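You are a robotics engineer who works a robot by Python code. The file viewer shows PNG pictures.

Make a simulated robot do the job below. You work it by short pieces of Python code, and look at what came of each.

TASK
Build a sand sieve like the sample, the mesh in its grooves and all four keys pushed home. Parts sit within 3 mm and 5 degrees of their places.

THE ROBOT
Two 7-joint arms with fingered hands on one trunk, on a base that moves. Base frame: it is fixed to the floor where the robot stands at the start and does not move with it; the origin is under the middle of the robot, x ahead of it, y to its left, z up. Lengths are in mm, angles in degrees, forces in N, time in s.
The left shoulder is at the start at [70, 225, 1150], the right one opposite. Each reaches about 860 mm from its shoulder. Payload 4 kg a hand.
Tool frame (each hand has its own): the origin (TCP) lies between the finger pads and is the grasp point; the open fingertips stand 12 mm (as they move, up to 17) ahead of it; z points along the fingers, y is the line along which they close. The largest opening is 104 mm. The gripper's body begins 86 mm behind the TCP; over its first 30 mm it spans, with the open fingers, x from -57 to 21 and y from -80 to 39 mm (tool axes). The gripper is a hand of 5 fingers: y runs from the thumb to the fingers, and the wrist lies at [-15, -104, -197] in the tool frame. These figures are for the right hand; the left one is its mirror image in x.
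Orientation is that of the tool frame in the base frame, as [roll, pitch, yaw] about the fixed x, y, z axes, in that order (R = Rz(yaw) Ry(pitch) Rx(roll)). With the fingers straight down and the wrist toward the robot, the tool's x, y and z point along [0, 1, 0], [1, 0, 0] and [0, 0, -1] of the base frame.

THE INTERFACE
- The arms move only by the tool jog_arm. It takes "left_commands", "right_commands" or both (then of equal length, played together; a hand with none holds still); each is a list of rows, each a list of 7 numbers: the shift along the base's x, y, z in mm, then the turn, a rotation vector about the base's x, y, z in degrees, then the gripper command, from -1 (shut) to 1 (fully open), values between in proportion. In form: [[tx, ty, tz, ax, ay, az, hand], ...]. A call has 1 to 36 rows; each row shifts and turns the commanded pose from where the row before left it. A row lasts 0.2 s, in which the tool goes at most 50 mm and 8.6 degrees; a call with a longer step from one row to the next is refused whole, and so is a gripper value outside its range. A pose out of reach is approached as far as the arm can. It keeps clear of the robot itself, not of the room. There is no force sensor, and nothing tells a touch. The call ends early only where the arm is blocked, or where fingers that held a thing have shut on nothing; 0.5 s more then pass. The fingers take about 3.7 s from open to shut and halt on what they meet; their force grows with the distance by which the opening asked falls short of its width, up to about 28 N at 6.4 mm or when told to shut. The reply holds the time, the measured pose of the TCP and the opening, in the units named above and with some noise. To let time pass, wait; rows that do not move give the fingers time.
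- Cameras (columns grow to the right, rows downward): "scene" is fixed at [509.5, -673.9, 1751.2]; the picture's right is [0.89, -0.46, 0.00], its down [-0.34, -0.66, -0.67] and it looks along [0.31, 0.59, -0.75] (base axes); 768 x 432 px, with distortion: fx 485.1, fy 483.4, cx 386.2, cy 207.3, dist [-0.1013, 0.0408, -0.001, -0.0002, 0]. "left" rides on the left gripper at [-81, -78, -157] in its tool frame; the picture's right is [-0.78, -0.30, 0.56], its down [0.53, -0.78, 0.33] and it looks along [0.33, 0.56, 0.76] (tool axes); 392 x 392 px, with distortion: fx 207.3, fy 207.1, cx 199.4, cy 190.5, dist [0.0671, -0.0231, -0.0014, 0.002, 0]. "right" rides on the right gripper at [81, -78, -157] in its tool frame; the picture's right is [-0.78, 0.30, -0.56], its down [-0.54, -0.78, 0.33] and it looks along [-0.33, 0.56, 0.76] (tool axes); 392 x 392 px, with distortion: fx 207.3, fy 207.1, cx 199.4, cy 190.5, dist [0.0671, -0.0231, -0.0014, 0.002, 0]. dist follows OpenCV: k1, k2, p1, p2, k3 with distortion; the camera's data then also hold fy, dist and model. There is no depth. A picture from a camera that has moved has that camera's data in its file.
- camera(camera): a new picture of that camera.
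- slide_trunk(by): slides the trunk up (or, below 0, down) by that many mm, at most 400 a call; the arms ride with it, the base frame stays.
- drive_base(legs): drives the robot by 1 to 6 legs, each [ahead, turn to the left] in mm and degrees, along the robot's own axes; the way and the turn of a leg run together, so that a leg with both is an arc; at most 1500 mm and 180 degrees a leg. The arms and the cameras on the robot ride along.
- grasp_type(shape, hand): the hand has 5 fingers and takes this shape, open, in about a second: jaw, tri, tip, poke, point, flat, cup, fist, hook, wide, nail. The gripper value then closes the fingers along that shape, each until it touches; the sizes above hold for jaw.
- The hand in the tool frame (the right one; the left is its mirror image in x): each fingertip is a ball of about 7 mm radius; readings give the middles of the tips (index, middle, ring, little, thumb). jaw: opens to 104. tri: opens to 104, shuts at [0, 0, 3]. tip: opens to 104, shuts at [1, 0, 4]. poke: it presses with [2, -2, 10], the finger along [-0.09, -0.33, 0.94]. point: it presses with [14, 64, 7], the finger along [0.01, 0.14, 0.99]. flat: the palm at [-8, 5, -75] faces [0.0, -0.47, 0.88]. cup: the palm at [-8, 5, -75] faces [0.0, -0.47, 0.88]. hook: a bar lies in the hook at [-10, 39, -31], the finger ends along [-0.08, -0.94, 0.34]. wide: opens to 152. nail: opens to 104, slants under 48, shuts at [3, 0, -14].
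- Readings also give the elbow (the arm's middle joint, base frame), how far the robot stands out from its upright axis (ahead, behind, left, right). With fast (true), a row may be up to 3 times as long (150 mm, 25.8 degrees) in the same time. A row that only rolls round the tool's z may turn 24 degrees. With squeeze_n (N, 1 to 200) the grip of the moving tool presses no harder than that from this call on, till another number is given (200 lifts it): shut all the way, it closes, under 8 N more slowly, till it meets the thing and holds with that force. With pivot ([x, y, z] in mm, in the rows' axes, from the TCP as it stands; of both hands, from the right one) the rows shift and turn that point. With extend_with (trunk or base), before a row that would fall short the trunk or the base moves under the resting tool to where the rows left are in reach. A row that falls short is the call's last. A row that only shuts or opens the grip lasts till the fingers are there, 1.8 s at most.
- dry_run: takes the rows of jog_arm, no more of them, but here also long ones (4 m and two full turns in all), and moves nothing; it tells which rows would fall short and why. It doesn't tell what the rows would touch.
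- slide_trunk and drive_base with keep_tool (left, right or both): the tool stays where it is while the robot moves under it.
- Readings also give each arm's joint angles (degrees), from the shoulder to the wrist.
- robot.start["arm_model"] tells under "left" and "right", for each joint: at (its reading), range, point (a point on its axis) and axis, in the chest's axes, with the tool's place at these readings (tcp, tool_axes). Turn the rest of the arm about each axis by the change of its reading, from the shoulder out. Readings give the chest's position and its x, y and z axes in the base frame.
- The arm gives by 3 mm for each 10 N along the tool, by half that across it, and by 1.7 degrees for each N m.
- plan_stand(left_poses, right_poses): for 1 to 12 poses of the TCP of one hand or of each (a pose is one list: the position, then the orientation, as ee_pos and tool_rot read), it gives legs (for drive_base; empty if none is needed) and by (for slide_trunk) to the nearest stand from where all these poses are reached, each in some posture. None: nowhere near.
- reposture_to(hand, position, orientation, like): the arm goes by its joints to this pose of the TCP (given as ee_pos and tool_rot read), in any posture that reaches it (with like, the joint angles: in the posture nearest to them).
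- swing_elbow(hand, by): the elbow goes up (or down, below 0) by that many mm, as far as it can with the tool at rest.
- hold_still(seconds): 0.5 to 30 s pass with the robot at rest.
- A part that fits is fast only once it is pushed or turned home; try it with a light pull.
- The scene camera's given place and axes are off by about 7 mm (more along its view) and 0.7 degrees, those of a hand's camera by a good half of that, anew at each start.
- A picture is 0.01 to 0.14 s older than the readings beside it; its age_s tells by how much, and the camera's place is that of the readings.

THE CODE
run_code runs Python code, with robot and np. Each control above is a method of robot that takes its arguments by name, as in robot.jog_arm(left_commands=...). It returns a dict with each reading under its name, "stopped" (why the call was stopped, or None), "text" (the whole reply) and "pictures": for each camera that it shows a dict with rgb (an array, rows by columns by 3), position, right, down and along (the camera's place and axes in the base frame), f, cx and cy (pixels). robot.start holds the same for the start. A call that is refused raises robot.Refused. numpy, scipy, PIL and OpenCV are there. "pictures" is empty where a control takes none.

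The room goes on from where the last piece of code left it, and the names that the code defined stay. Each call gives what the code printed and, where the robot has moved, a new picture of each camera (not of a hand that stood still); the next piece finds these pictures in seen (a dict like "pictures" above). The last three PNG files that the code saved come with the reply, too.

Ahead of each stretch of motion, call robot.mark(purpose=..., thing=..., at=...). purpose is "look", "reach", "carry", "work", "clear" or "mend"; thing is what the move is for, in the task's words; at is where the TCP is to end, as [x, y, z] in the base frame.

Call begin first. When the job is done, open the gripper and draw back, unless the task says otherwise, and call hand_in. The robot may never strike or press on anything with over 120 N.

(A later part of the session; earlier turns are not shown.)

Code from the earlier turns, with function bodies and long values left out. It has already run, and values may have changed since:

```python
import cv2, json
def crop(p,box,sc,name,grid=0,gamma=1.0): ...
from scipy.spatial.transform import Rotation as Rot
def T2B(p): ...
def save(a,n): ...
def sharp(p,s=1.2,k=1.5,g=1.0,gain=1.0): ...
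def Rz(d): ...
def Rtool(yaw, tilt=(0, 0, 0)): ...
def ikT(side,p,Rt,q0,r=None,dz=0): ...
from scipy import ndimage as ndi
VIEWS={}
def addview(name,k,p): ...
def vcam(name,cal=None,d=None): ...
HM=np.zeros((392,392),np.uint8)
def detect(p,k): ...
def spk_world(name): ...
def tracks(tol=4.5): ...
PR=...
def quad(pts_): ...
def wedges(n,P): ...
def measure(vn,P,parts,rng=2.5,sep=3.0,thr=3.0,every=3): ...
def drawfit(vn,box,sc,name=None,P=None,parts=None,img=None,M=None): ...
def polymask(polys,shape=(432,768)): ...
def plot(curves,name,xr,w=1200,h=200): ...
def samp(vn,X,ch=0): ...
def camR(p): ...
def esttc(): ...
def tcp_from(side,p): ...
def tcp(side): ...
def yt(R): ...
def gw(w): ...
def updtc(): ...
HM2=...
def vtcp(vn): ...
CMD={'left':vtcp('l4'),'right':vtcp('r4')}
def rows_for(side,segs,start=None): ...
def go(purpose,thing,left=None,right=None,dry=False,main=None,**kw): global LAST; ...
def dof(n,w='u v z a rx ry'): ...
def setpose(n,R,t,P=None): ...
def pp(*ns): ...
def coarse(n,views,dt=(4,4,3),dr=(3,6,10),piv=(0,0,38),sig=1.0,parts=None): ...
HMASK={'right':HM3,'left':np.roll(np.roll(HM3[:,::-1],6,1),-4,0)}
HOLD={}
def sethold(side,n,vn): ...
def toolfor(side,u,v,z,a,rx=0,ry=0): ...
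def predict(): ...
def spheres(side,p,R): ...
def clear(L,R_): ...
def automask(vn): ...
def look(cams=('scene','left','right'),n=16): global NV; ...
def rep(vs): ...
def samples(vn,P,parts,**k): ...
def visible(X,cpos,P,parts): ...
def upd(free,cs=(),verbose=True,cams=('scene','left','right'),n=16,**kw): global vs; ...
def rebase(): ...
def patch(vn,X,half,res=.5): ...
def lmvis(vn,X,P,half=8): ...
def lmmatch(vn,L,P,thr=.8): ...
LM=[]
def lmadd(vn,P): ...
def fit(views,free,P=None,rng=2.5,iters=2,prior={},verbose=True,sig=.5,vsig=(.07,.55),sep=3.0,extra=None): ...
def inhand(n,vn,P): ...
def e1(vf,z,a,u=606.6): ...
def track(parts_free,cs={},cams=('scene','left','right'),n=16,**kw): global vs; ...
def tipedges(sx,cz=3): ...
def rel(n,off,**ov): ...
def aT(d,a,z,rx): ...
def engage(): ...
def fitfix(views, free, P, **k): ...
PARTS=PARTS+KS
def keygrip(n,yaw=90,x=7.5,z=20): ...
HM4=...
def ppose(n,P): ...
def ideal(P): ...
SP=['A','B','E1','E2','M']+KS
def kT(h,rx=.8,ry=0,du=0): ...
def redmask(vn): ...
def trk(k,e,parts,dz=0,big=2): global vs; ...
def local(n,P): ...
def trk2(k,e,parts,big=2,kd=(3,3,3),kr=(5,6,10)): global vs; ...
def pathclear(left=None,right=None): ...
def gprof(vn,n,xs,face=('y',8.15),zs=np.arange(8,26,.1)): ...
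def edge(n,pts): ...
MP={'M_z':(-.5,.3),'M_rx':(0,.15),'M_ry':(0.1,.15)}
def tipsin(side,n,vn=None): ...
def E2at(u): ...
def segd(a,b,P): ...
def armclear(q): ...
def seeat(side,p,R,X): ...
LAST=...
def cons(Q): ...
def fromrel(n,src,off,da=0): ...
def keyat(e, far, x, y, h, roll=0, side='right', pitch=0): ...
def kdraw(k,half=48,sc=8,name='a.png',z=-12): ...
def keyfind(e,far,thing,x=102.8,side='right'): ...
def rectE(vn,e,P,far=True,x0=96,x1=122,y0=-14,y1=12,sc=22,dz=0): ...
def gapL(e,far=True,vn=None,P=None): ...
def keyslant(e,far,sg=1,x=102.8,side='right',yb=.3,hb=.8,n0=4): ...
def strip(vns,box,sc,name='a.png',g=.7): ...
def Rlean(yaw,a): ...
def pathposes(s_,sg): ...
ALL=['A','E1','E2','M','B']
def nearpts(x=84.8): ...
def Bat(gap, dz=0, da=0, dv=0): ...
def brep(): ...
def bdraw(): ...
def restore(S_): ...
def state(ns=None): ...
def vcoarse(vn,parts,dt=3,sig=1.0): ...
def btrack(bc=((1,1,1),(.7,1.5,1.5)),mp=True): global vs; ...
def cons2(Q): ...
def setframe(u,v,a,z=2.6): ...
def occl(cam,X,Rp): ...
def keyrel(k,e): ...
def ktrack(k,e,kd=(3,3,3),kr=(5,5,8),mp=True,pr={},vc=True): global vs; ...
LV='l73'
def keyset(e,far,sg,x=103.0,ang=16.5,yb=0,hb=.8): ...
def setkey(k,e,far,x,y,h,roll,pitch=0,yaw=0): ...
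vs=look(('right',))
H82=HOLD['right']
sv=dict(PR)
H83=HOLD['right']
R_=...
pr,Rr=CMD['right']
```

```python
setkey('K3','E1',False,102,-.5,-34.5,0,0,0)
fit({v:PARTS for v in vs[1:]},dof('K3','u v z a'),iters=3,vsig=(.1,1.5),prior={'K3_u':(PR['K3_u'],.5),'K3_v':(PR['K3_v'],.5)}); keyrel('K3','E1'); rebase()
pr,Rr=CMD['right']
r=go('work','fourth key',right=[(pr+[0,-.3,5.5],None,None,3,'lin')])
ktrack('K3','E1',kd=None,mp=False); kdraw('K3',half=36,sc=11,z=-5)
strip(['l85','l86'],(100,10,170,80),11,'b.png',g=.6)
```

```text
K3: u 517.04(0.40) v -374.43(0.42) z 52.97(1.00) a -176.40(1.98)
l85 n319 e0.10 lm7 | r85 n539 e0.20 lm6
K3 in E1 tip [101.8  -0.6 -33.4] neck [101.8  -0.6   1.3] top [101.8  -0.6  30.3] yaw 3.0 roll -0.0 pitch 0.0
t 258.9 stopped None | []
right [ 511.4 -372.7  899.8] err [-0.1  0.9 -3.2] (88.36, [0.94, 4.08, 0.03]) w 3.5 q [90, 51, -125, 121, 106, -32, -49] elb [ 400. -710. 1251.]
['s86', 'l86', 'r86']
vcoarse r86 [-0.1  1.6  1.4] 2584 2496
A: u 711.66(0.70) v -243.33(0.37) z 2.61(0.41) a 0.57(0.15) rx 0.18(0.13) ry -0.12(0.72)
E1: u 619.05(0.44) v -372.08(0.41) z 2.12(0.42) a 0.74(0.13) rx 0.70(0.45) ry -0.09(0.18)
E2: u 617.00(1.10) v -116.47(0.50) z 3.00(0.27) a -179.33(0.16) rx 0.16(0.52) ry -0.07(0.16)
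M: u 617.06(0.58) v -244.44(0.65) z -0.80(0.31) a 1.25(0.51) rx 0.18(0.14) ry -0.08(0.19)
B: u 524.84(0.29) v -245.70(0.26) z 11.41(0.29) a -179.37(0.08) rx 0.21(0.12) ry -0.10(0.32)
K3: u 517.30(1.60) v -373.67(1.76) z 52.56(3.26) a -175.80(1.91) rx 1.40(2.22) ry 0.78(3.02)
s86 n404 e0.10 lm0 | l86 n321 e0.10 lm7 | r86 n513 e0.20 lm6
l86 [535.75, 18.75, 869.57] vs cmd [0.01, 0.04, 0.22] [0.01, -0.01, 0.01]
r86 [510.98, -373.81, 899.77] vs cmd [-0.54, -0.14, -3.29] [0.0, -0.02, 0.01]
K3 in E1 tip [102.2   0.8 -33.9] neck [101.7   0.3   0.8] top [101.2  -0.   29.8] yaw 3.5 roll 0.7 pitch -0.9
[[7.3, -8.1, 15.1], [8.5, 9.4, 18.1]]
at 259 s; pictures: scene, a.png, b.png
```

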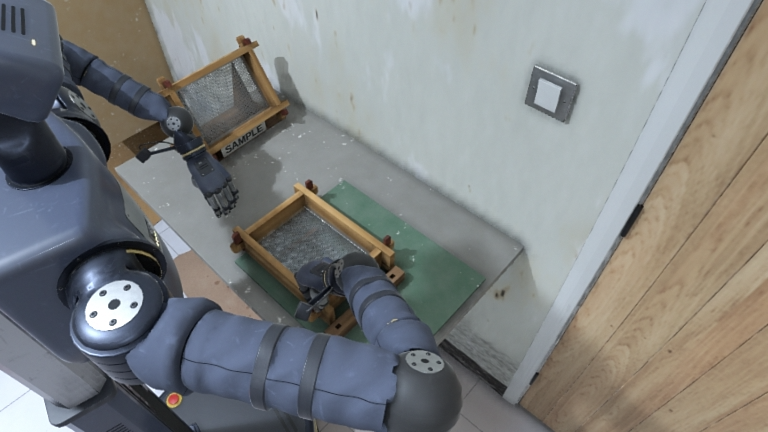

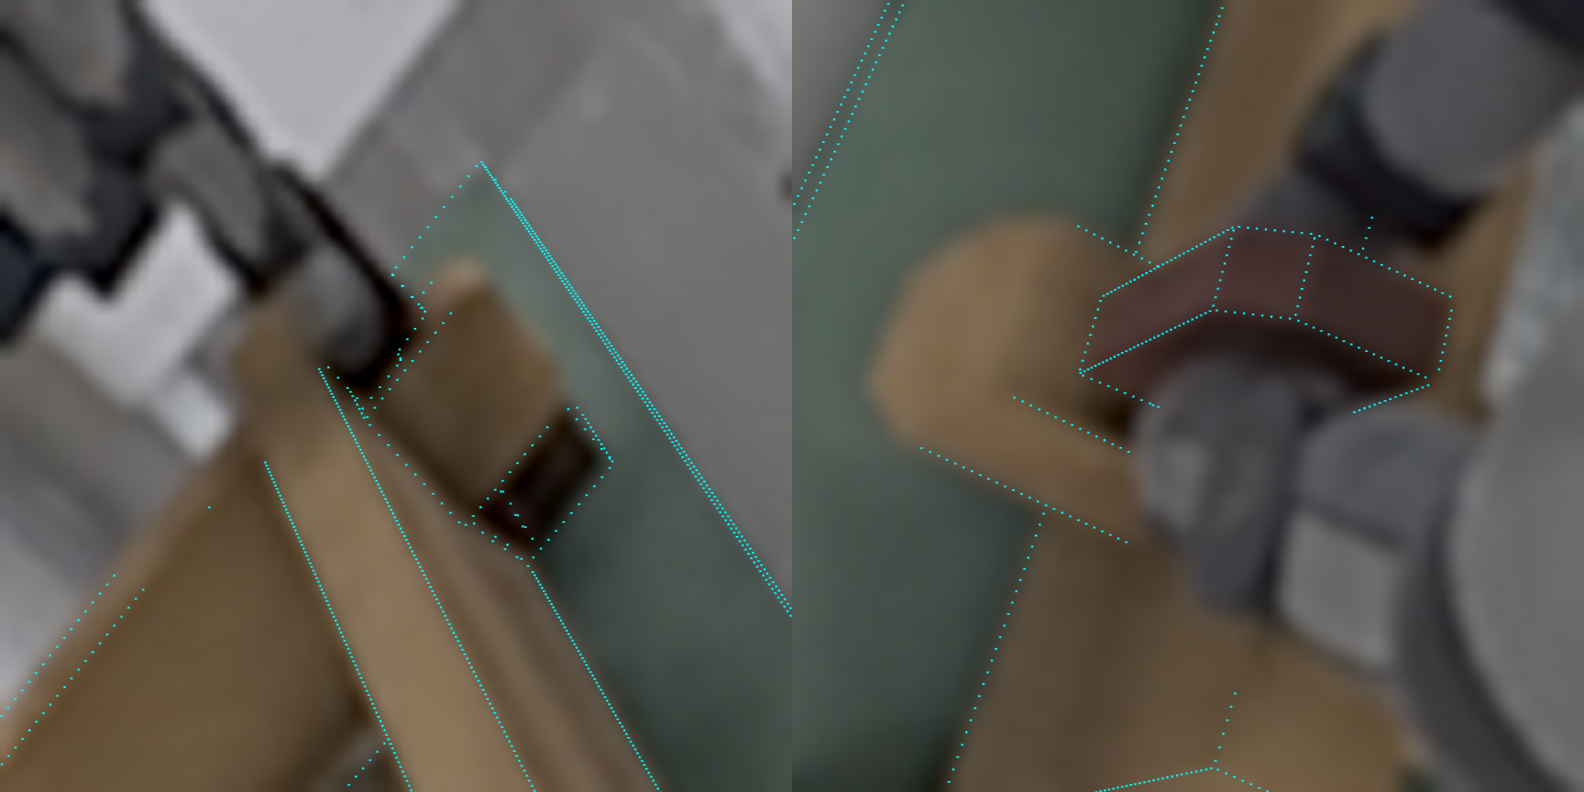

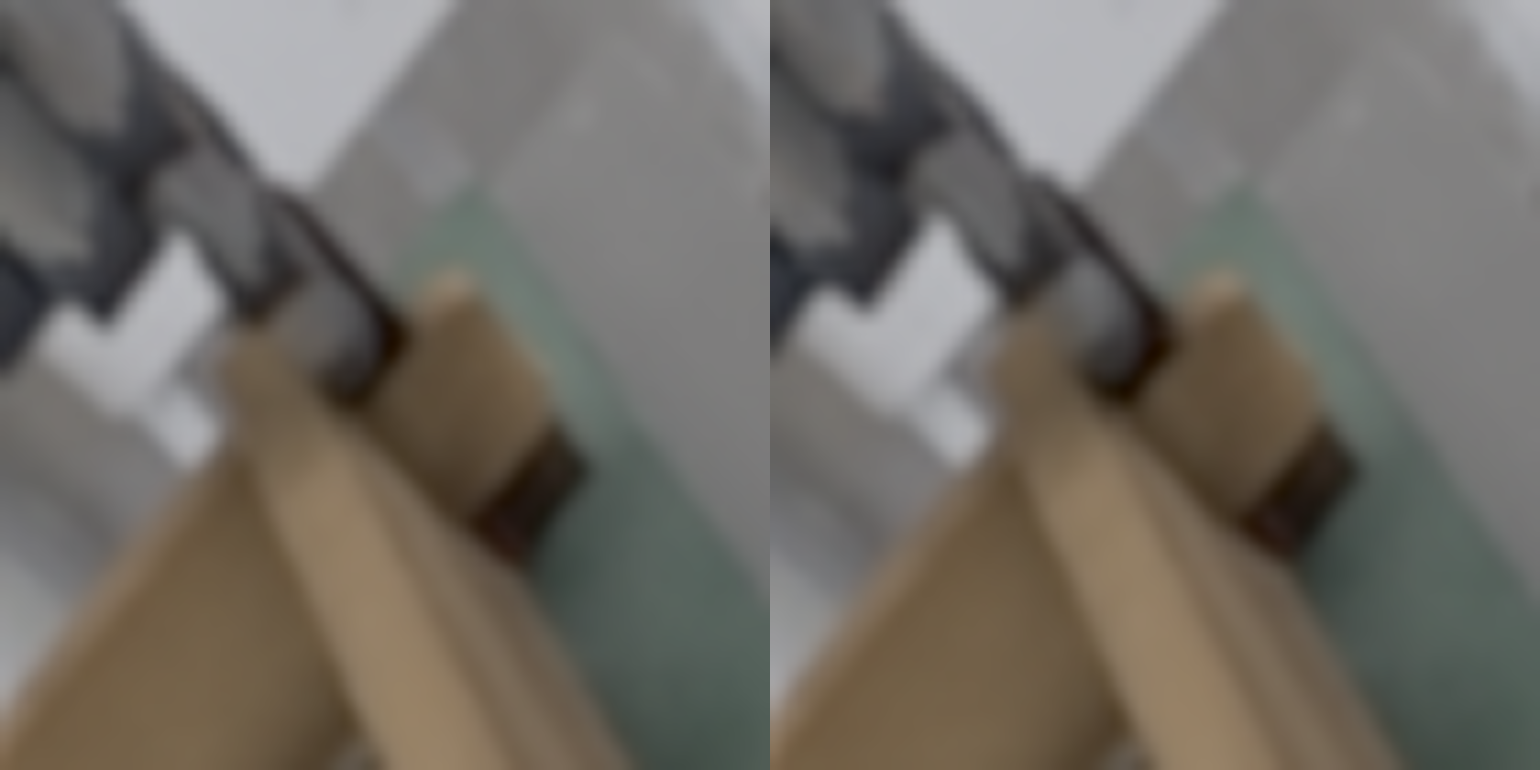

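```python
print(SP if not isinstance(SP,np.ndarray) else SP.shape); 
PRkeep=dict(PR)
def sampleP(x,kz=0):
    Q=dict(PRkeep); R=Rot.from_rotvec(np.radians(x[3:6])).as_matrix()@Rot.from_euler('x',60,degrees=True).as_matrix()@Rz(90); c=np.array(x[:3],float)-R@[0,0,30]
    old=dict(PR)
    for n,off,da in(('A',(92.9,0,0),0),('B',(-92.9,0,0),180),('E1',(0,-128,0),0),('E2',(0,128,0),180),('M',(0,0,-3.5),0),('K1',(101.3,-128,49.85+kz),0),('K2',(101.3,128,49.85+kz),0),('K3',(-101.3,-128,49.85+kz),180),('K4',(-101.3,128,49.85+kz),180)): SPOSE[n]=(R@Rz(da),c+R@off)
SPOSE={}
save(np.hstack([cv2.resize(sharp(VIEWS[v]['p'],1.2,1,.7)[b[1]:b[3],b[0]:b[2]],None,fx=4,fy=4,interpolation=cv2.INTER_CUBIC) for v,b in(('r58',(200,0,350,170)),('r64',(200,0,392,170)),('r47',(250,60,392,230)))]),'a.png')
```

```text
['A', 'B', 'E1', 'E2', 'M', 'K1', 'K2', 'K3', 'K4']
at 259 s; pictures: a.png
```

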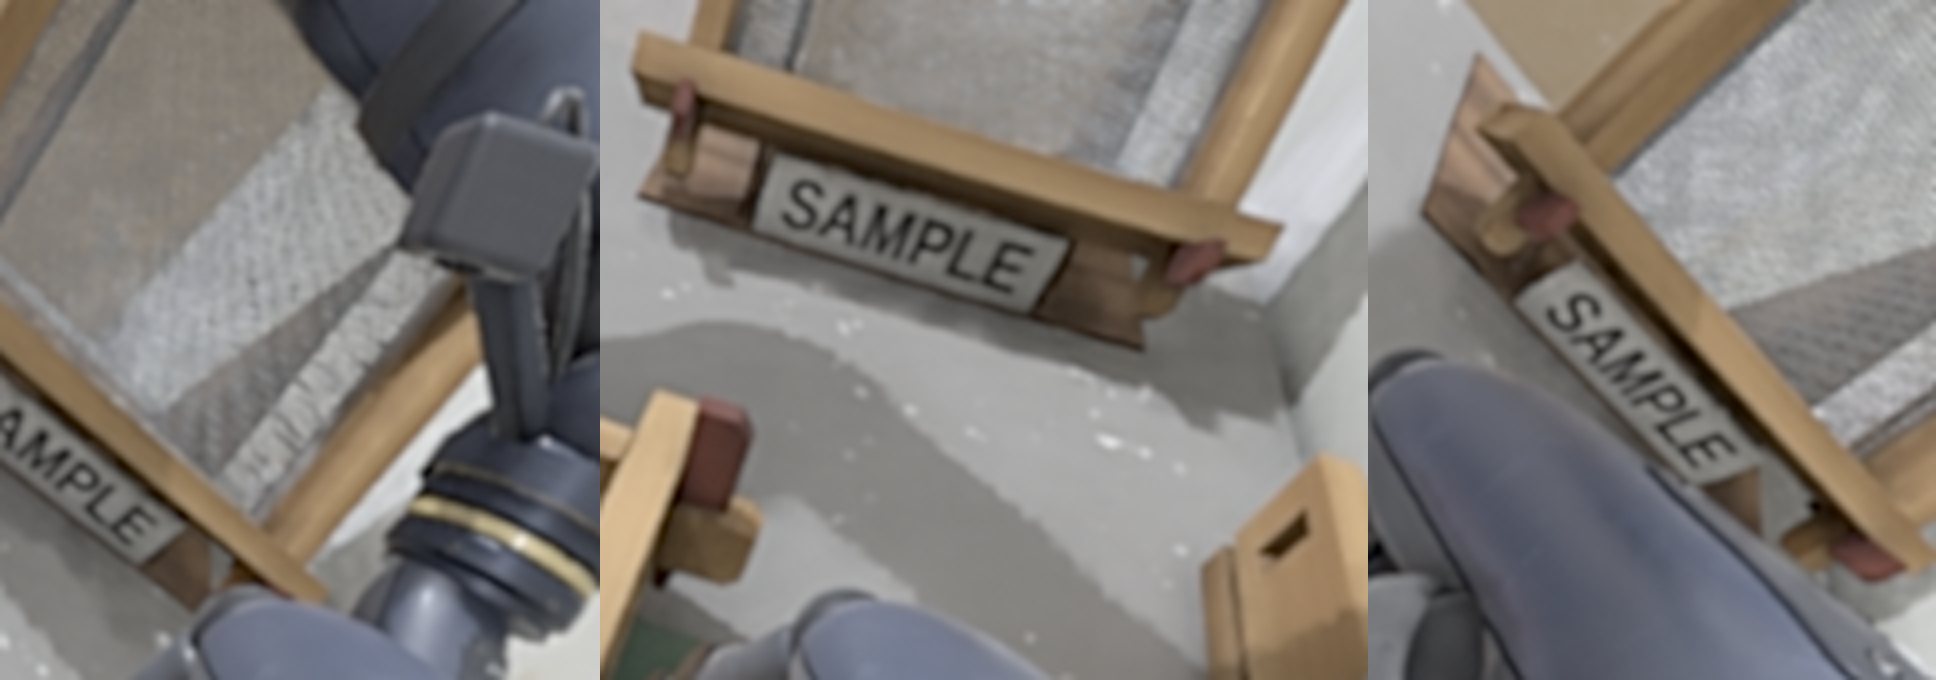

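```python
cands=[k for k,v in list(globals().items()) if isinstance(v,dict) and 'S_u' in v]; print(cands)
Q=dict(globals()[cands[0]]); print({k:round(float(Q[k]),1) for k in Q if k.startswith('S_') or k[:2] in('K1','K3') or k in('A_u','B_u','ZM','ZT','M_z')})
sv_=['r43','r46','r47','r48','r64','r62','s49','s82','r79','r85']
keepd={v:VIEWS[v]['d'].copy() for v in sv_}
LM_=LM[:]; LM.clear()
try:
    fit({v:SP for v in sv_},['S_u','S_v','S_z','S_rx','S_ry','S_a']+[k+'_z' for k in('K1','K2','K3','K4')]+['A_u','B_u'],P=Q,iters=3,vsig=(.1,1.))
    save(np.hstack([drawfit(v,b,4,P=Q,parts=SP) for v,b in(('r48',(250,60,392,230)),('r64',(200,0,392,170)),('s82',(140,20,310,190)))]),'a.png')
finally:
    LM.extend(LM_)
    for v in sv_: VIEWS[v]['d']=keepd[v]
```

```text
['PS']
{'ZT': 0.0, 'ZM': 0.0, 'A_u': 92.8, 'B_u': -92.8, 'M_z': -4.0, 'K1_u': 100.9, 'K1_v': -128.0, 'K1_z': 53.0, 'K1_a': 0.0, 'K1_rx': 0.0, 'K1_ry': 0.0, 'K3_u': -100.9, 'K3_v': 128.0, 'K3_z': 53.0, 'K3_a': 180.0, 'K3_rx': 0.0, 'K3_ry': 0.0, 'S_u': 750.0, 'S_v': 280.0, 'S_z': 940.6, 'S_rx': 60.4, 'S_ry': -0.0, 'S_a': 2.9}
S: u 751.01(0.39) v 280.95(0.59) z 939.52(0.53) rx 60.46(0.17) ry -0.13(0.09) a 2.81(0.15)
K1: z 53.00(5.00)
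K2: z 49.31(5.00)
K3: z 50.75(1.31)
K4: z 50.65(1.29)
A: u 93.83(0.43)
B: u -92.03(0.30)
r43 n173 e0.27 lm0 | r46 n176 e0.29 lm0 | r47 n176 e0.28 lm0 | r48 n218 e0.31 lm0 | r64 n191 e0.27 lm0 | r62 n164 e0.29 lm0 | s49 n111 e0.21 lm0 | s82 n153 e0.22 lm0 | r79 n64 e0.23 lm0 | r85 n110 e0.23 lm0
at 259 s; pictures: none, as the robot has not moved
```

```python
pr,Rr=CMD['right']
r=go('work','fourth key',right=[(pr+[0,0,-3.6],None,None,2)])
r=go('clear','fourth key',right=[(None,None,19,1),(pr+[-3,0,45],None,None,4)]); del HOLD['right']
setframe(617.9,-244.3,.7); fromrel('K4','E2',(101.5,0,PR['tz1']),0); fromrel('K3','E1',(-101.5,0,PR['tz1']),180)
HMASK['right']=(HM4|HM2).astype(np.uint8)
dl=VIEWS[LV]['d'].copy(); vs=look(); VIEWS[vs[1]]['d']=dl
for v in vs[1:]: redmask(v)
vcoarse(vs[2],['A','E1','E2','B','M','mat','R'],dt=3.5)
KE=(('K1','E1'),('K2','E2'),('K3','E1'),('K4','E2'))
fit({v:PARTS for v in vs},sum([dof(n) for n in ALL+['K1','K2','K3','K4']],[]),iters=3,prior=MP,extra=cons2,vsig=(.1,1.5)); rep(vs); rebase(); engage()
for k,e in KE: keyrel(k,e)
kdraw('K3',half=36,sc=11,z=0)
save(np.hstack([drawfit(v,b,4,P=Q,parts=SP) for v,b in(('r48',(250,60,392,230)),('r64',(200,0,392,170)),('s82',(140,20,310,190)))]),'c.png')
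```

```text
t 259.6 stopped None | []
right [ 510.6 -373.2  897.3] err [-0.4  0.6  1.1] (88.35, [0.84, 4.21, 0.03]) w 3.5 q [90, 51, -125, 121, 106, -32, -50] elb [ 401. -712. 1248.]
t 261.9 stopped None | []
right [ 508.1 -374.6  945.1] err [ 0.1 -0.8  0.3] (88.33, [0.71, 4.15, 0.02]) w 17.4 q [96, 54, -123, 126, 108, -36, -46] elb [ 387. -720. 1277.]
['s87', 'l87', 'r87']
vcoarse r87 [0.8 0.3 0.4] 3104 3079
A: u 711.70(0.71) v -243.51(0.32) z 2.69(0.33) a 0.59(0.17) rx 0.02(0.12) ry 0.03(0.71)
E1: u 618.95(0.92) v -372.35(0.41) z 2.50(0.33) a 0.75(0.12) rx 0.74(0.47) ry -0.10(0.16)
E2: u 616.92(1.22) v -116.82(0.49) z 2.81(0.25) a -179.21(0.15) rx -0.12(0.52) ry -0.02(0.15)
M: u 617.25(0.58) v -244.48(0.70) z -0.62(0.22) a 1.32(0.50) rx 0.04(0.10) ry 0.02(0.12)
B: u 524.78(0.31) v -246.13(0.24) z 11.57(0.26) a -179.42(0.08) rx 0.11(0.10) ry -0.33(0.33)
K1: u 720.27(1.01) v -372.61(1.53) z 52.45(5.00) a 0.34(4.87) rx -0.04(4.13) ry 0.38(3.86)
K2: u 717.92(3.08) v -115.14(4.11) z 52.45(5.00) a 0.68(4.96) rx 0.33(4.76) ry 0.45(4.52)
K3: u 517.71(0.88) v -374.12(1.85) z 51.63(2.45) a -178.34(4.04) rx 0.90(3.29) ry -2.17(2.10)
K4: u 514.80(1.11) v -118.52(2.16) z 52.81(1.19) a -179.79(4.51) rx -1.46(3.94) ry -0.78(3.14)
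s87 n349 e0.10 lm0 | l87 n314 e0.10 lm7 | r87 n427 e0.11 lm12
l87 [535.58, 18.73, 869.17] vs cmd [-0.17, -0.02, -0.4] [-0.02, 0.01, -0.01]
r87 [507.66, -374.58, 945.58] vs cmd [-0.32, -0.77, 0.8] [-0.16, 0.06, -0.04]
A depth [5.1 2.1] z [17.1 17.2] along 1.1
B depth [3.9 7. ] z [17.5 17.3] along 0.4
E1 depth [5.9 4.2] z [17.4 17. ] along 1.3
E2 depth [4.6 6.2] z [17.2 17.1] along 2.6
A E1 shoulder gap 1.3 lat 0.1 z -0.1
A E2 shoulder gap 0.6 lat 0.0 z 0.0
B E1 shoulder gap 0.2 lat -0.1 z -0.1
B E2 shoulder gap 0.8 lat 0.2 z -0.1
K1 in E1 tip [101.1  -1.4 -34.8] neck [101.4  -0.9  -0.1] top [101.7  -0.5  28.9] yaw -0.4 roll -0.8 pitch 0.5
K2 in E2 tip [100.7   0.5 -34.9] neck [101.    0.2  -0.2] top [101.3  -0.   28.8] yaw -0.1 roll 0.5 pitch 0.5
K3 in E1 tip [ 99.9   0.3 -35.2] neck [101.2   0.2  -0.5] top [102.2   0.1  28.5] yaw 0.9 roll 0.1 pitch 2.1
K4 in E2 tip [101.7  -1.2 -34.5] neck [102.1  -0.4   0.2] top [102.5   0.3  29.2] yaw -0.6 roll -1.4 pitch 0.7
at 262 s; pictures: scene, right, a.png
```

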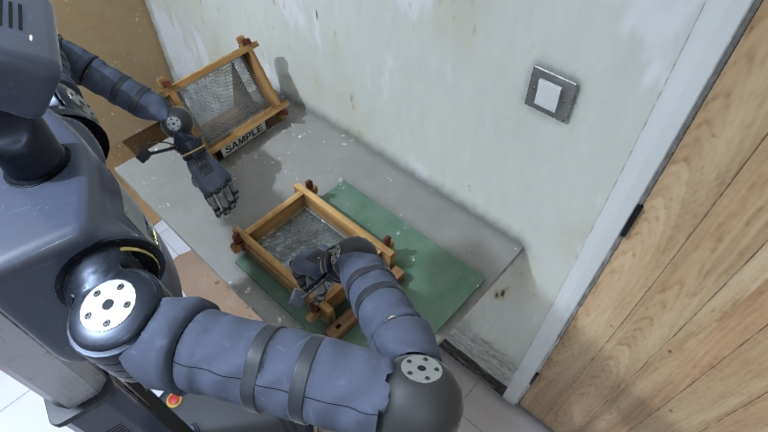

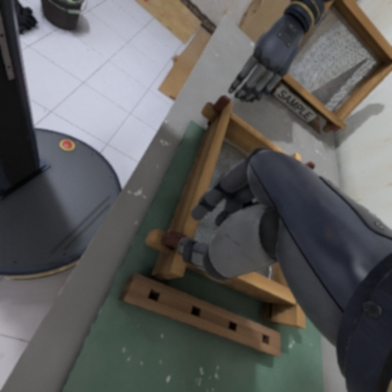

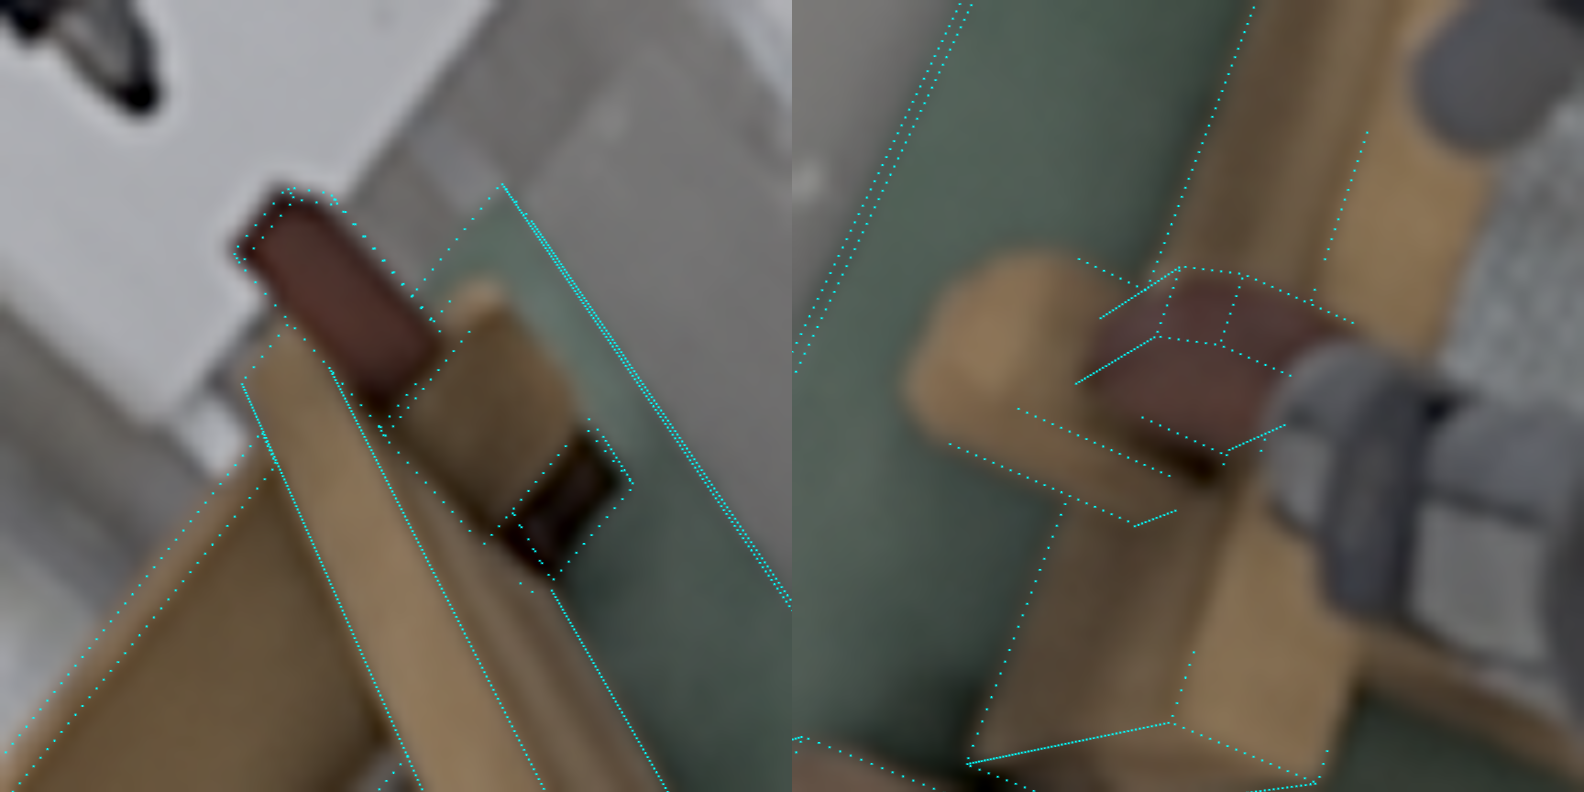

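```python
for p,yl in(((560,-490,1000),65),((540,-480,1010),60),((520,-480,1010),55),((560,-480,1010),75)):
    o=[seeat('right',np.array(p,float),Rtool(yl),X)[0] for X in((490,-375,880),(490,-118,900),(740,-115,900),(740,-372,880))]; print(p,yl,[(q.tolist(),int(HM[int(np.clip(q[1],0,391)),int(np.clip(q[0],0,391))])) for q in o])
L=[((540,25,960),Rtool(-90),104,10)]; R_=[((545,-485,1010),Rtool(55),104,10)]
q,e=ikT('left',np.array([540,25,960.]),Rtool(-90),LAST['left_joint angles']); print(q,e,armclear(q))
go('x','x',left=L,right=R_,dry=True)
```

```text
(560, -490, 1000) 65 [([103.0, 159.0], 0), ([121.0, 26.0], 0), ([228.0, 86.0], 0), ([236.0, 187.0], 1)]
(540, -480, 1010) 60 [([108.0, 173.0], 0), ([112.0, 33.0], 0), ([221.0, 85.0], 0), ([235.0, 187.0], 1)]
(520, -480, 1010) 55 [([117.0, 176.0], 0), ([105.0, 32.0], 0), ([216.0, 77.0], 0), ([237.0, 179.0], 1)]
(560, -480, 1010) 75 [([116.0, 165.0], 0), ([153.0, 51.0], 0), ([246.0, 113.0], 0), ([241.0, 210.0], 1)]
[ 34.2 101.2 -65.9 136.8 108.9 -36.3 -60.3] 0.007094516275475316 (132, array([ 382.,  339., 1307.]))
every row is in reach
left fingertips at the last pose, as now bent (base frame): [[498.0, 193.0, 955.0], [514.0, 199.0, 955.0], [531.0, 204.0, 958.0], [544.0, 207.0, 971.0], [489.0, 235.0, 956.0]]
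right fingertips at the last pose, as now bent (base frame): [[684.0, -249.0, 1005.0], [687.0, -269.0, 1057.0], [702.0, -278.0, 1064.0], [713.0, -283.0, 1071.0], [675.0, -282.0, 1006.0]]
at 262 s; pictures: scene
```

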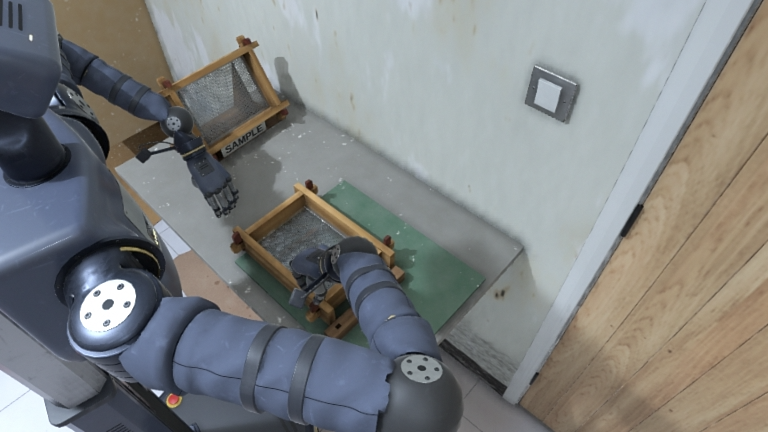

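```python
r=go('clear','sand sieve',left=[((540,25,950),Rtool(-92),104,12)],right=[((575,-500,995),Rtool(68),104,12)])
HMASK['right']=HM.copy(); HMASK['left']=HM[:,::-1].copy()
import time; time.sleep(1.5)
vs=look()
for v in vs[1:]: redmask(v); vcoarse(v,['A','E1','E2','B','M','mat','R'],dt=4)
VIEWS[vs[0]]['mask']=ndi.binary_erosion(VIEWS[vs[0]]['mask'],iterations=6).astype(np.uint8)
PR['M_a']=.7
fit({v:PARTS for v in vs+['l87','r87','r80']},sum([dof(n) for n in ALL+['K1','K2','K4']],[]),iters=3,prior=MP,extra=cons,vsig=(.1,1.5),verbose=False)
fit({v:PARTS for v in vs+['l87','r87']},sum([dof(n) for n in ALL+['K1','K2','K3','K4']],[]),iters=3,prior=MP,extra=cons,vsig=(.1,1.5)); engage()
for k,e in KE: keyrel(k,e)
crop(sharp(VIEWS[vs[0]]['p'],1.2,0,.7),(140,25,430,345),4,'a.png'); crop(sharp(VIEWS[vs[2]]['p'],1.2,1,.7),(60,0,290,230),5,'b.png'); crop(sharp(VIEWS[vs[1]]['p'],1.2,1,.7),(40,20,240,220),5,'d.png')
```

```text
t 264.8 stopped None | []
left [541.1  29.3 950.3] err [1.1 4.3 0.3] (-92.15, [0.28, -0.1, -0.0]) w 98.4 q [24, 101, -59, 135, 111, -35, -65] elb [ 393.  340. 1309.]
!! deviation
right [ 574.8 -499.9  995. ] err [-0.2  0.1  0. ] (68.23, [0.12, -0.01, 0.0]) w 95.6 q [102, 71, -119, 117, 115, -45, -50] elb [ 293. -753. 1282.]
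['s88', 'l88', 'r88']
vcoarse l88 [-1.4 -2.4  3. ] 2274 2201
vcoarse r88 [ 1.3  0.2 -0.3] 3456 3388
A: u 712.00(0.65) v -243.62(0.30) z 2.89(0.28) a 0.57(0.15) rx 0.03(0.11) ry -0.40(0.66)
E1: u 618.89(0.95) v -372.28(0.35) z 2.70(0.25) a 0.76(0.11) rx 1.04(0.38) ry -0.12(0.15)
E2: u 615.77(1.25) v -116.85(0.47) z 2.90(0.22) a -179.26(0.15) rx -0.07(0.49) ry -0.09(0.13)
M: u 616.19(0.49) v -244.24(0.76) z -0.52(0.20) a 0.68(0.43) rx 0.02(0.10) ry -0.01(0.11)
B: u 524.73(0.23) v -246.25(0.22) z 11.60(0.23) a -179.44(0.06) rx 0.07(0.09) ry -0.30(0.26)
K1: u 720.17(0.87) v -372.69(1.48) z 52.83(5.00) a 0.81(4.86) rx 0.50(4.01) ry 0.87(3.57)
K2: u 717.26(2.76) v -116.04(4.17) z 52.45(5.00) a -0.24(4.94) rx -0.63(4.76) ry -1.50(4.38)
K3: u 517.19(0.67) v -374.14(1.62) z 52.59(2.13) a -178.72(3.55) rx 2.08(3.60) ry -0.16(1.90)
K4: u 515.20(0.57) v -119.21(1.71) z 53.13(1.05) a -179.13(4.03) rx -3.31(2.94) ry -1.51(1.58)
s88 n586 e0.10 lm0 | l88 n353 e0.10 lm14 | r88 n656 e0.18 lm15 | l87 n327 e0.10 lm8 | r87 n443 e0.15 lm12
A depth [2.6 2.1] z [17.2 17.2] along 0.5
B depth [6.2 6.8] z [17.5 17.3] along -0.9
E1 depth [4.7 4.9] z [17.4 17. ] along -1.1
E2 depth [5.8 5.6] z [17.2 17. ] along 1.1
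A E1 shoulder gap 1.4 lat 0.1 z 0.0
A E2 shoulder gap 1.9 lat 0.0 z 0.1
B E1 shoulder gap 0.2 lat -0.1 z -0.0
B E2 shoulder gap -0.4 lat 0.3 z -0.1
K1 in E1 tip [100.8  -1.2 -34.6] neck [101.4  -0.8   0.1] top [101.9  -0.6  29.1] yaw 0.1 roll -0.5 pitch 1.0
K2 in E2 tip [102.4  -0.9 -35.1] neck [101.6  -0.6  -0.5] top [100.9  -0.3  28.5] yaw -1.0 roll -0.6 pitch -1.4
K3 in E1 tip [101.6   1.  -34.4] neck [101.6   0.4   0.3] top [101.6  -0.1  29.3] yaw 0.5 roll 1.0 pitch 0.1
K4 in E2 tip [ 99.7  -3.1 -34.1] neck [100.5  -1.1   0.5] top [101.2   0.5  29.5] yaw 0.1 roll -3.3 pitch 1.4
at 269 s; pictures: scene, right, left, a.png, b.png, d.png
```

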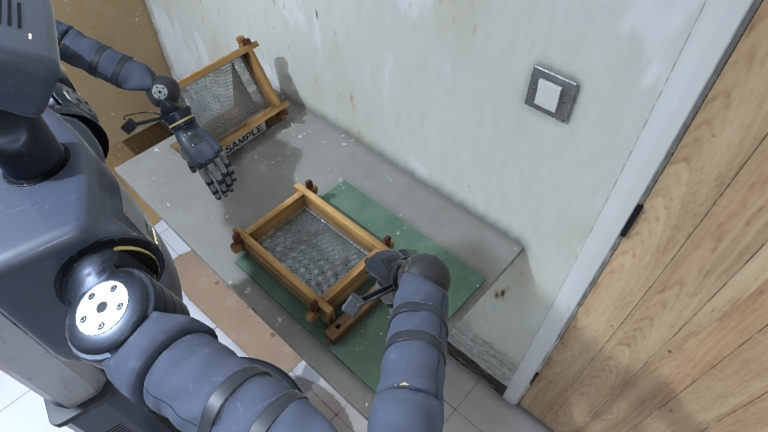

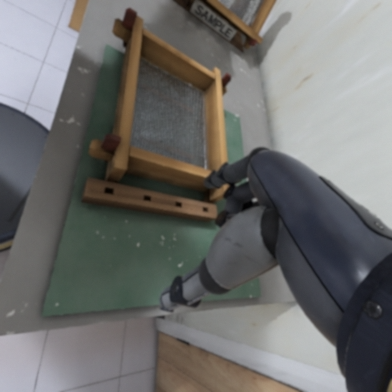

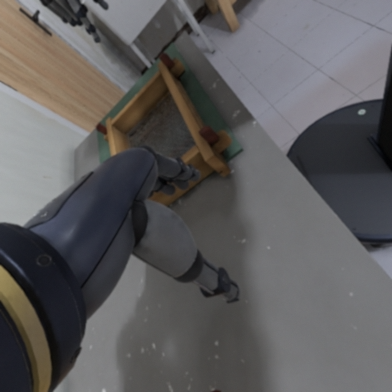

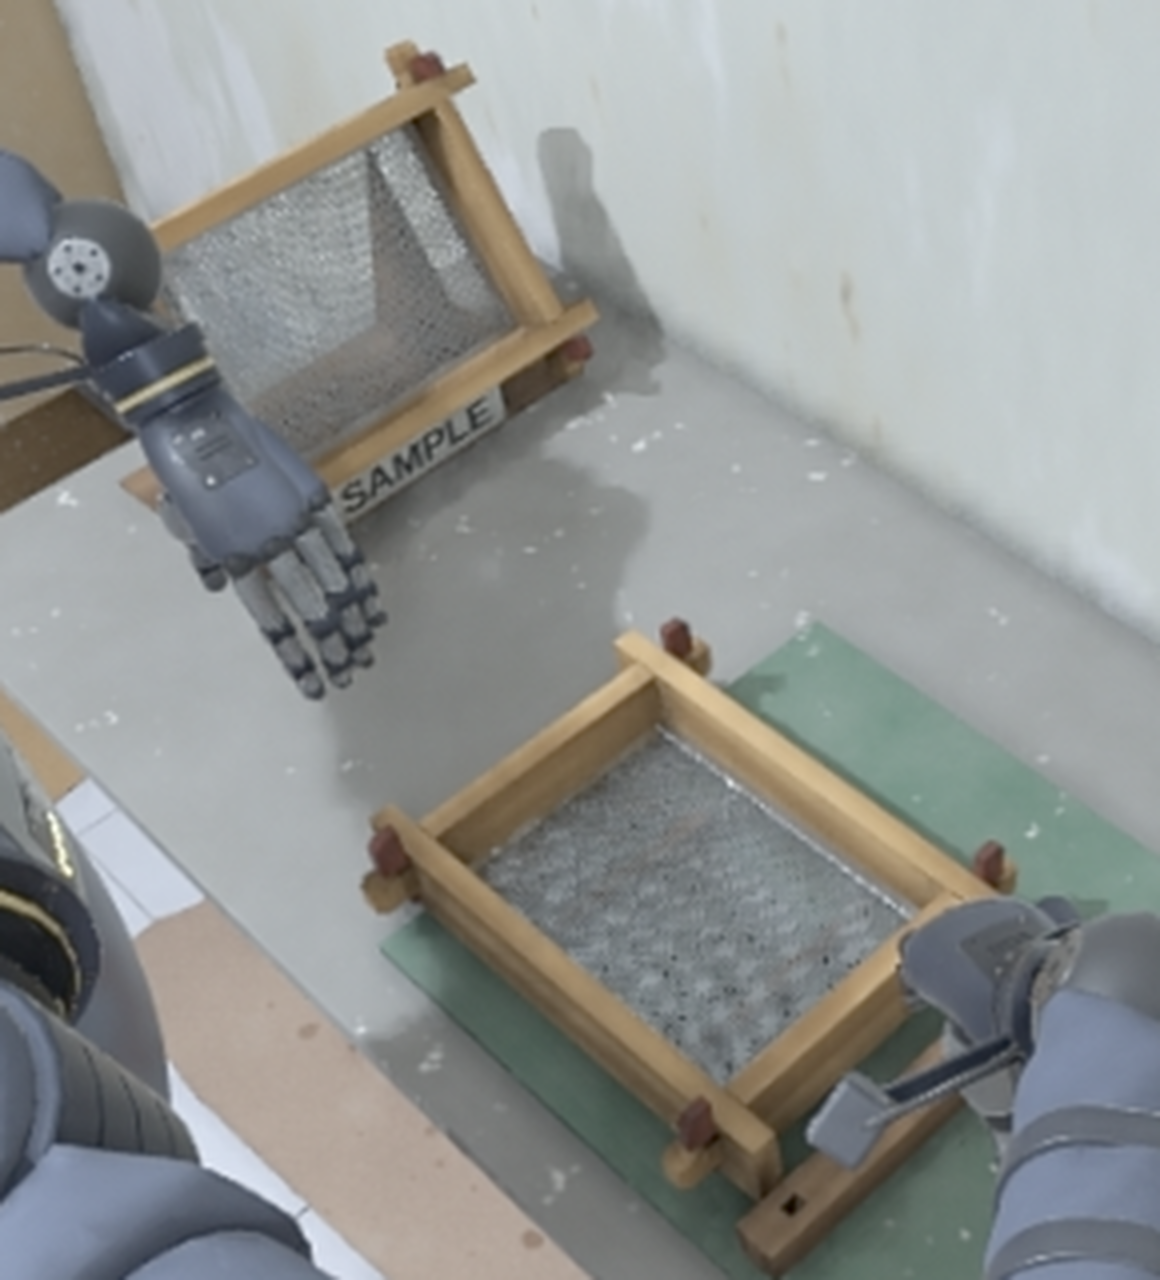

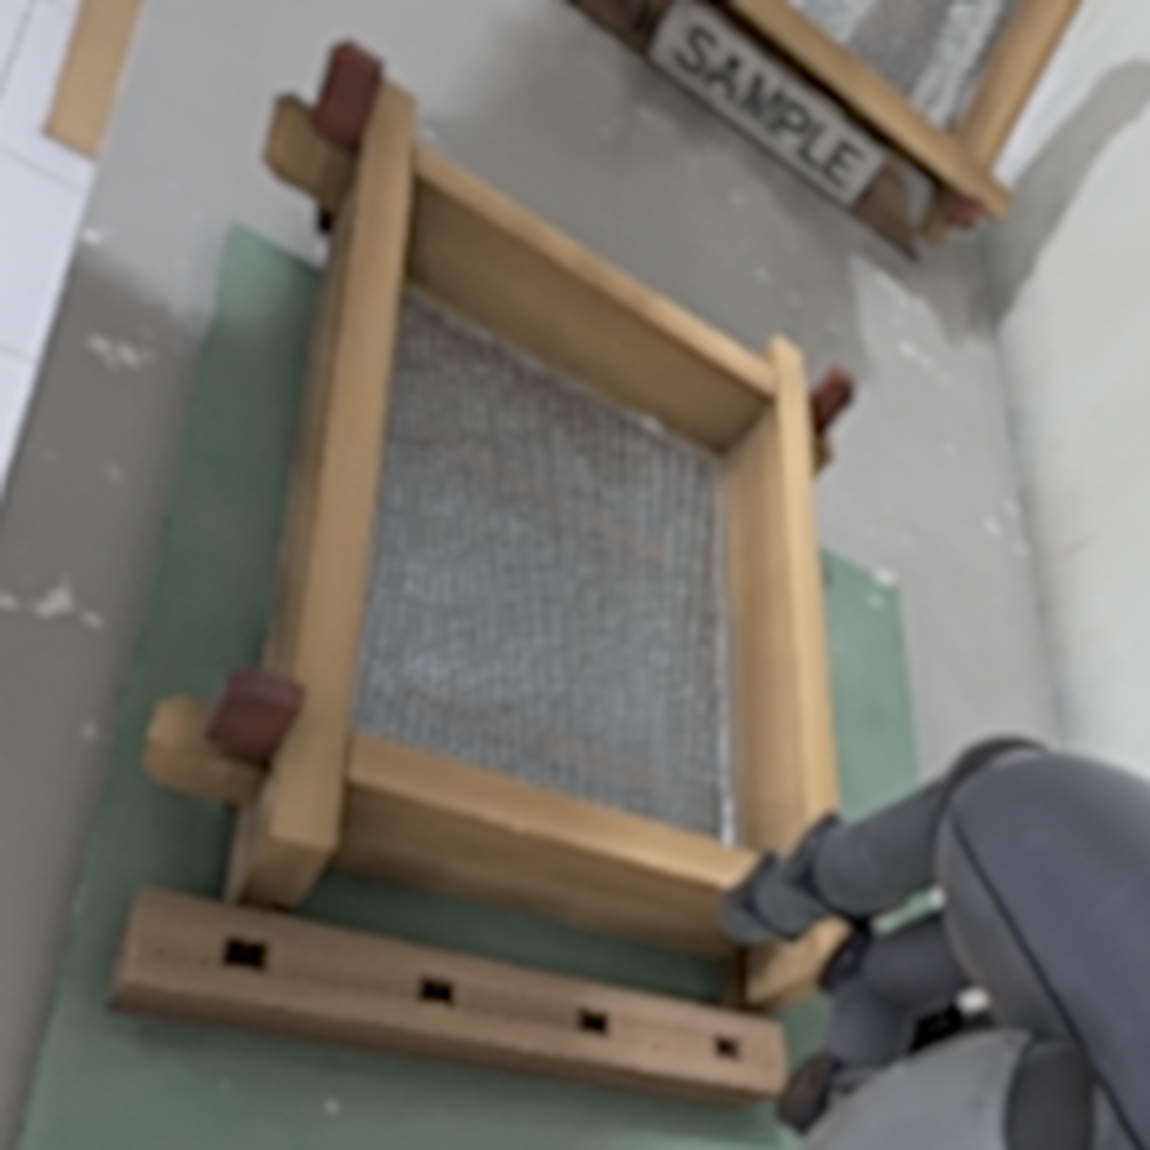

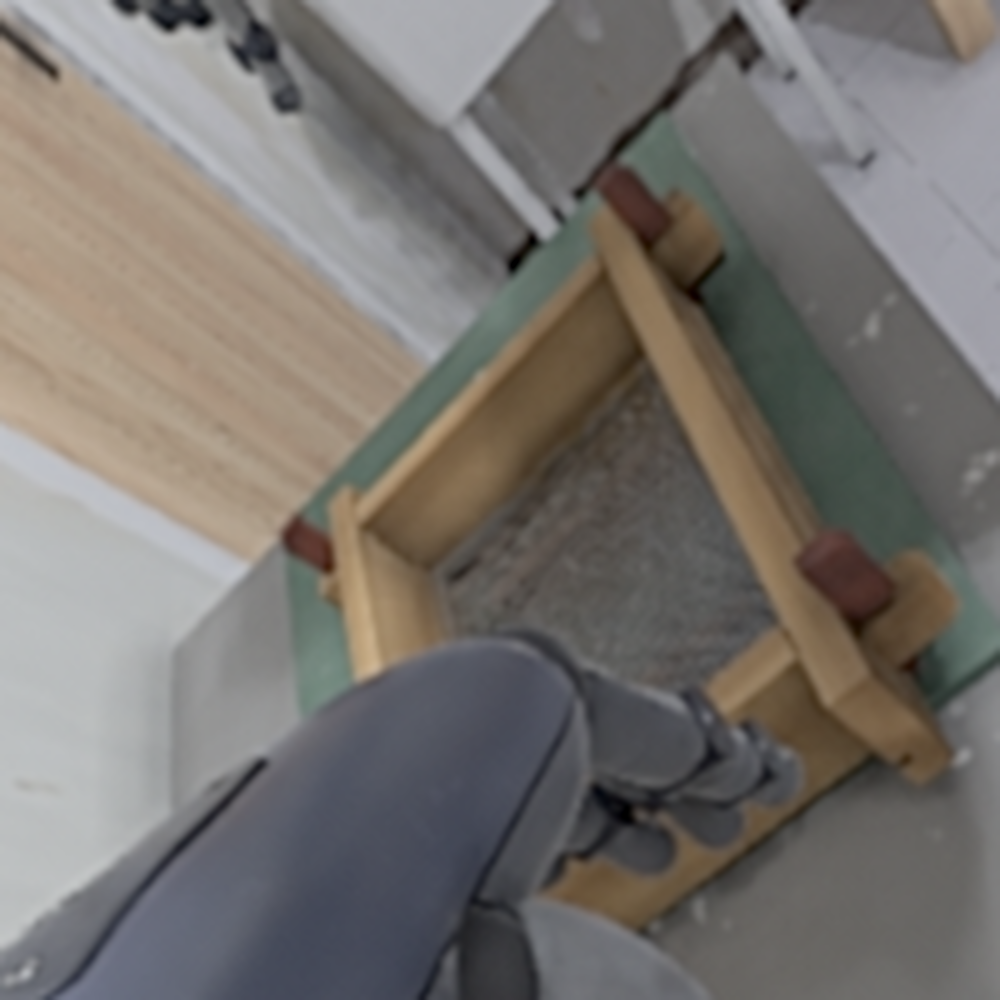

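```python
sv=dict(PR)
for vn in('s72','s73','s75','s77','s82','s88'):
    PR.update(sv); setframe(617.7,-244.6,.65); fromrel('K4','E2',(101.5,0,PR['tz1']),0); fromrel('K3','E1',(-101.5,0,PR['tz1']),180)
    fit({vn:PARTS},['A_u','A_a','B_u','B_a','E1_v','E2_v'],iters=3,verbose=False); print(vn,[round(PR[k],2) for k in('A_u','A_a','B_u','B_a','E1_v','E2_v')],'A-B',round(PR['A_u']-PR['B_u'],2))
PR.update(sv)
fromrel('K1','E1',(101.5,0,PR['tz1']),0); fromrel('K2','E2',(-102,0,PR['tz1']),180)
ims=[]
for k,vn in(('K1','l87'),('K1','r86'),('K1','s88'),('K2','r88'),('K2','r85'),('K2','s88'),('K3','l88'),('K4','l87')):
    R,t=ppose(k,PR); H,W=VIEWS[vn]['p']['rgb'].shape[:2]; c=vcam(vn).proj(T2B(np.array([t+R@[5,0,5]])))[0].round().astype(int); c=np.clip(c,25,[W-25,H-25])
    m=VIEWS[vn]['mask']; VIEWS[vn]['mask']=m*0; ims.append(drawfit(vn,(c[0]-25,c[1]-25,c[0]+25,c[1]+25),9)); VIEWS[vn]['mask']=m
save(np.vstack([np.hstack(ims[:4]),np.hstack(ims[4:])]),'e.png')
```

```text
s72 [np.float64(710.32), np.float64(0.7), np.float64(524.71), np.float64(-179.17), np.float64(-372.36), np.float64(-116.07)] A-B 185.61
s73 [np.float64(710.32), np.float64(0.63), np.float64(524.87), np.float64(-179.33), np.float64(-372.59), np.float64(-116.05)] A-B 185.45
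s75 [np.float64(710.51), np.float64(0.5), np.float64(524.61), np.float64(-179.37), np.float64(-372.75), np.float64(-116.61)] A-B 185.9
s77 [np.float64(711.61), np.float64(0.39), np.float64(524.42), np.float64(-179.44), np.float64(-372.7), np.float64(-116.61)] A-B 187.19
s82 [np.float64(711.43), np.float64(0.75), np.float64(524.22), np.float64(-179.16), np.float64(-372.79), np.float64(-115.92)] A-B 187.21
s88 [np.float64(711.77), np.float64(0.5), np.float64(524.61), np.float64(-179.36), np.float64(-373.34), np.float64(-116.59)] A-B 187.16
at 269 s; pictures: e.png
```

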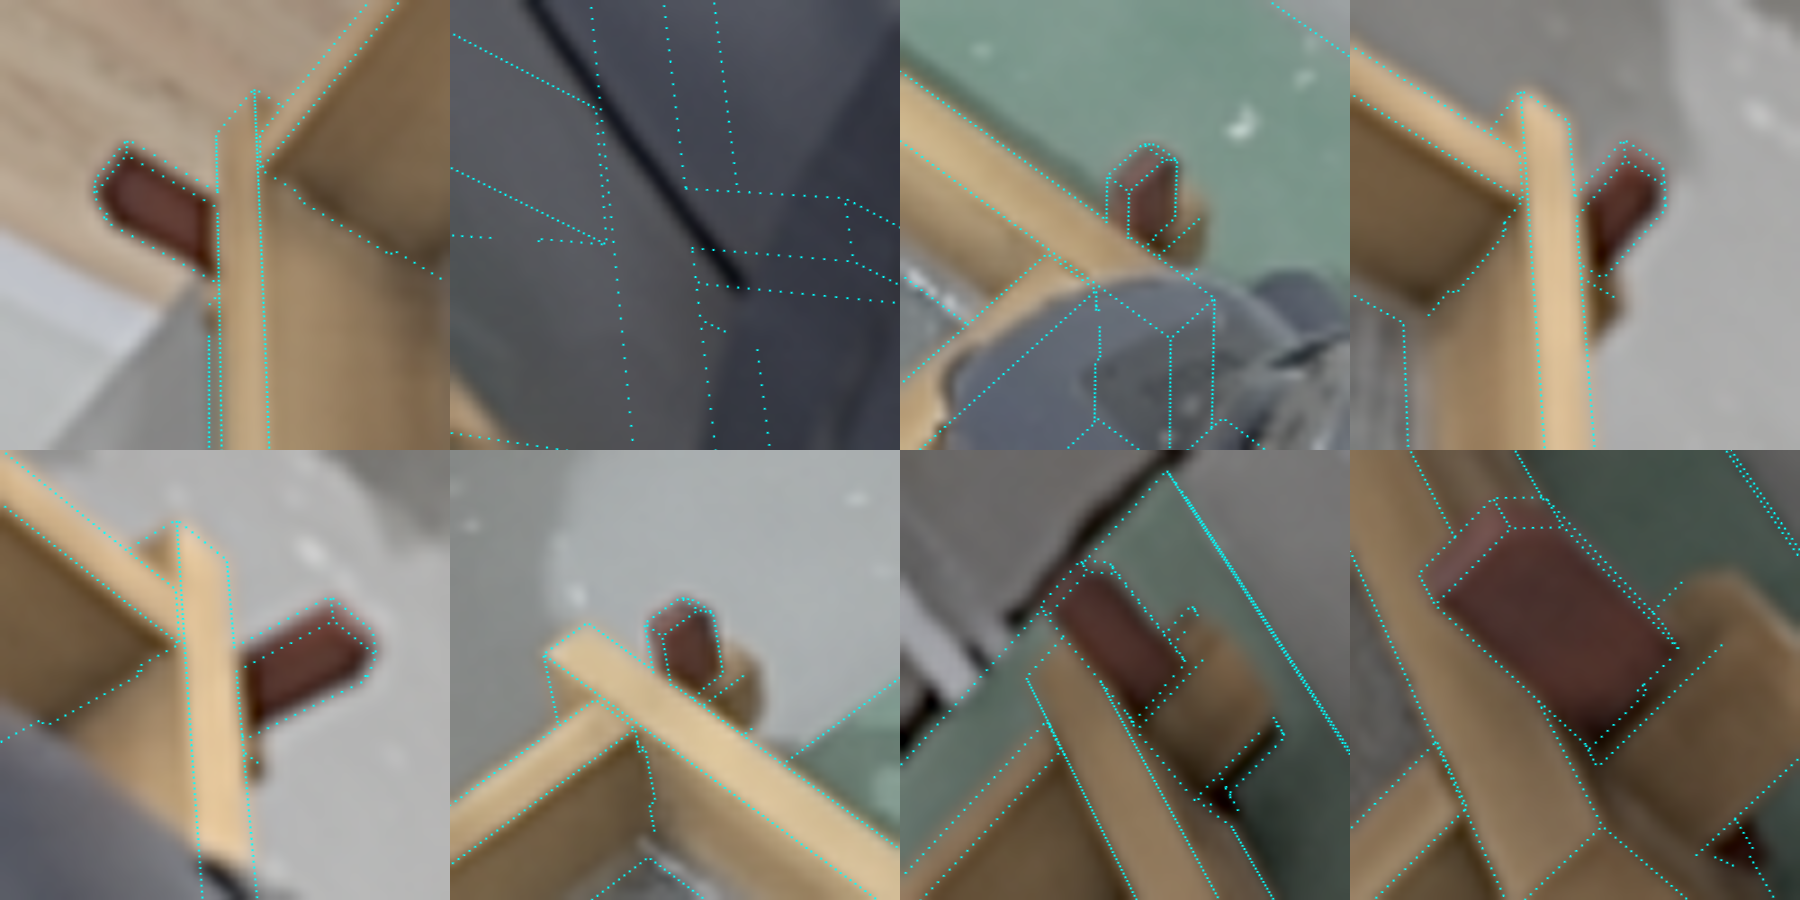

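```python
sv=dict(PR)
for vn in('l73','l80','l87','r73','r80','r81'):
    PR.update(sv); setframe(617.7,-244.4,.7); d0=VIEWS[vn]['d'].copy()
    fit({vn:['A','B','E1','E2','M','mat','R']},['A_u','B_u','M_u','E1_v'],iters=3,verbose=False,vsig=(.1,1.5)); print(vn,[round(float(PR[k]),2) for k in('A_u','B_u','M_u','E1_v')],'A-B',round(PR['A_u']-PR['B_u'],2)); VIEWS[vn]['d']=d0
PR.update(sv)
fit({'r88':PARTS,'s88':PARTS},['R_u','R_v','R_a'],iters=2,vsig=(.1,1.5));
```

```text
l73 [710.56, 524.77, 617.16, -372.36] A-B 185.78
l80 [711.45, 523.95, 616.92, -372.25] A-B 187.5
l87 [711.34, 524.54, 617.12, -372.56] A-B 186.8
r73 [710.71, 525.68, 617.07, -372.66] A-B 185.02
r80 [711.44, 523.84, 617.0, -372.74] A-B 187.61
r81 [711.44, 524.42, 617.12, -372.59] A-B 187.03
R: u 603.19(0.45) v -427.08(0.34) a 0.11(0.29)
r88 n651 e0.19 lm15 | s88 n574 e0.10 lm0
at 269 s; pictures: none, as the robot has not moved
```

Request:
hand_in()

```text
Handed in.
```

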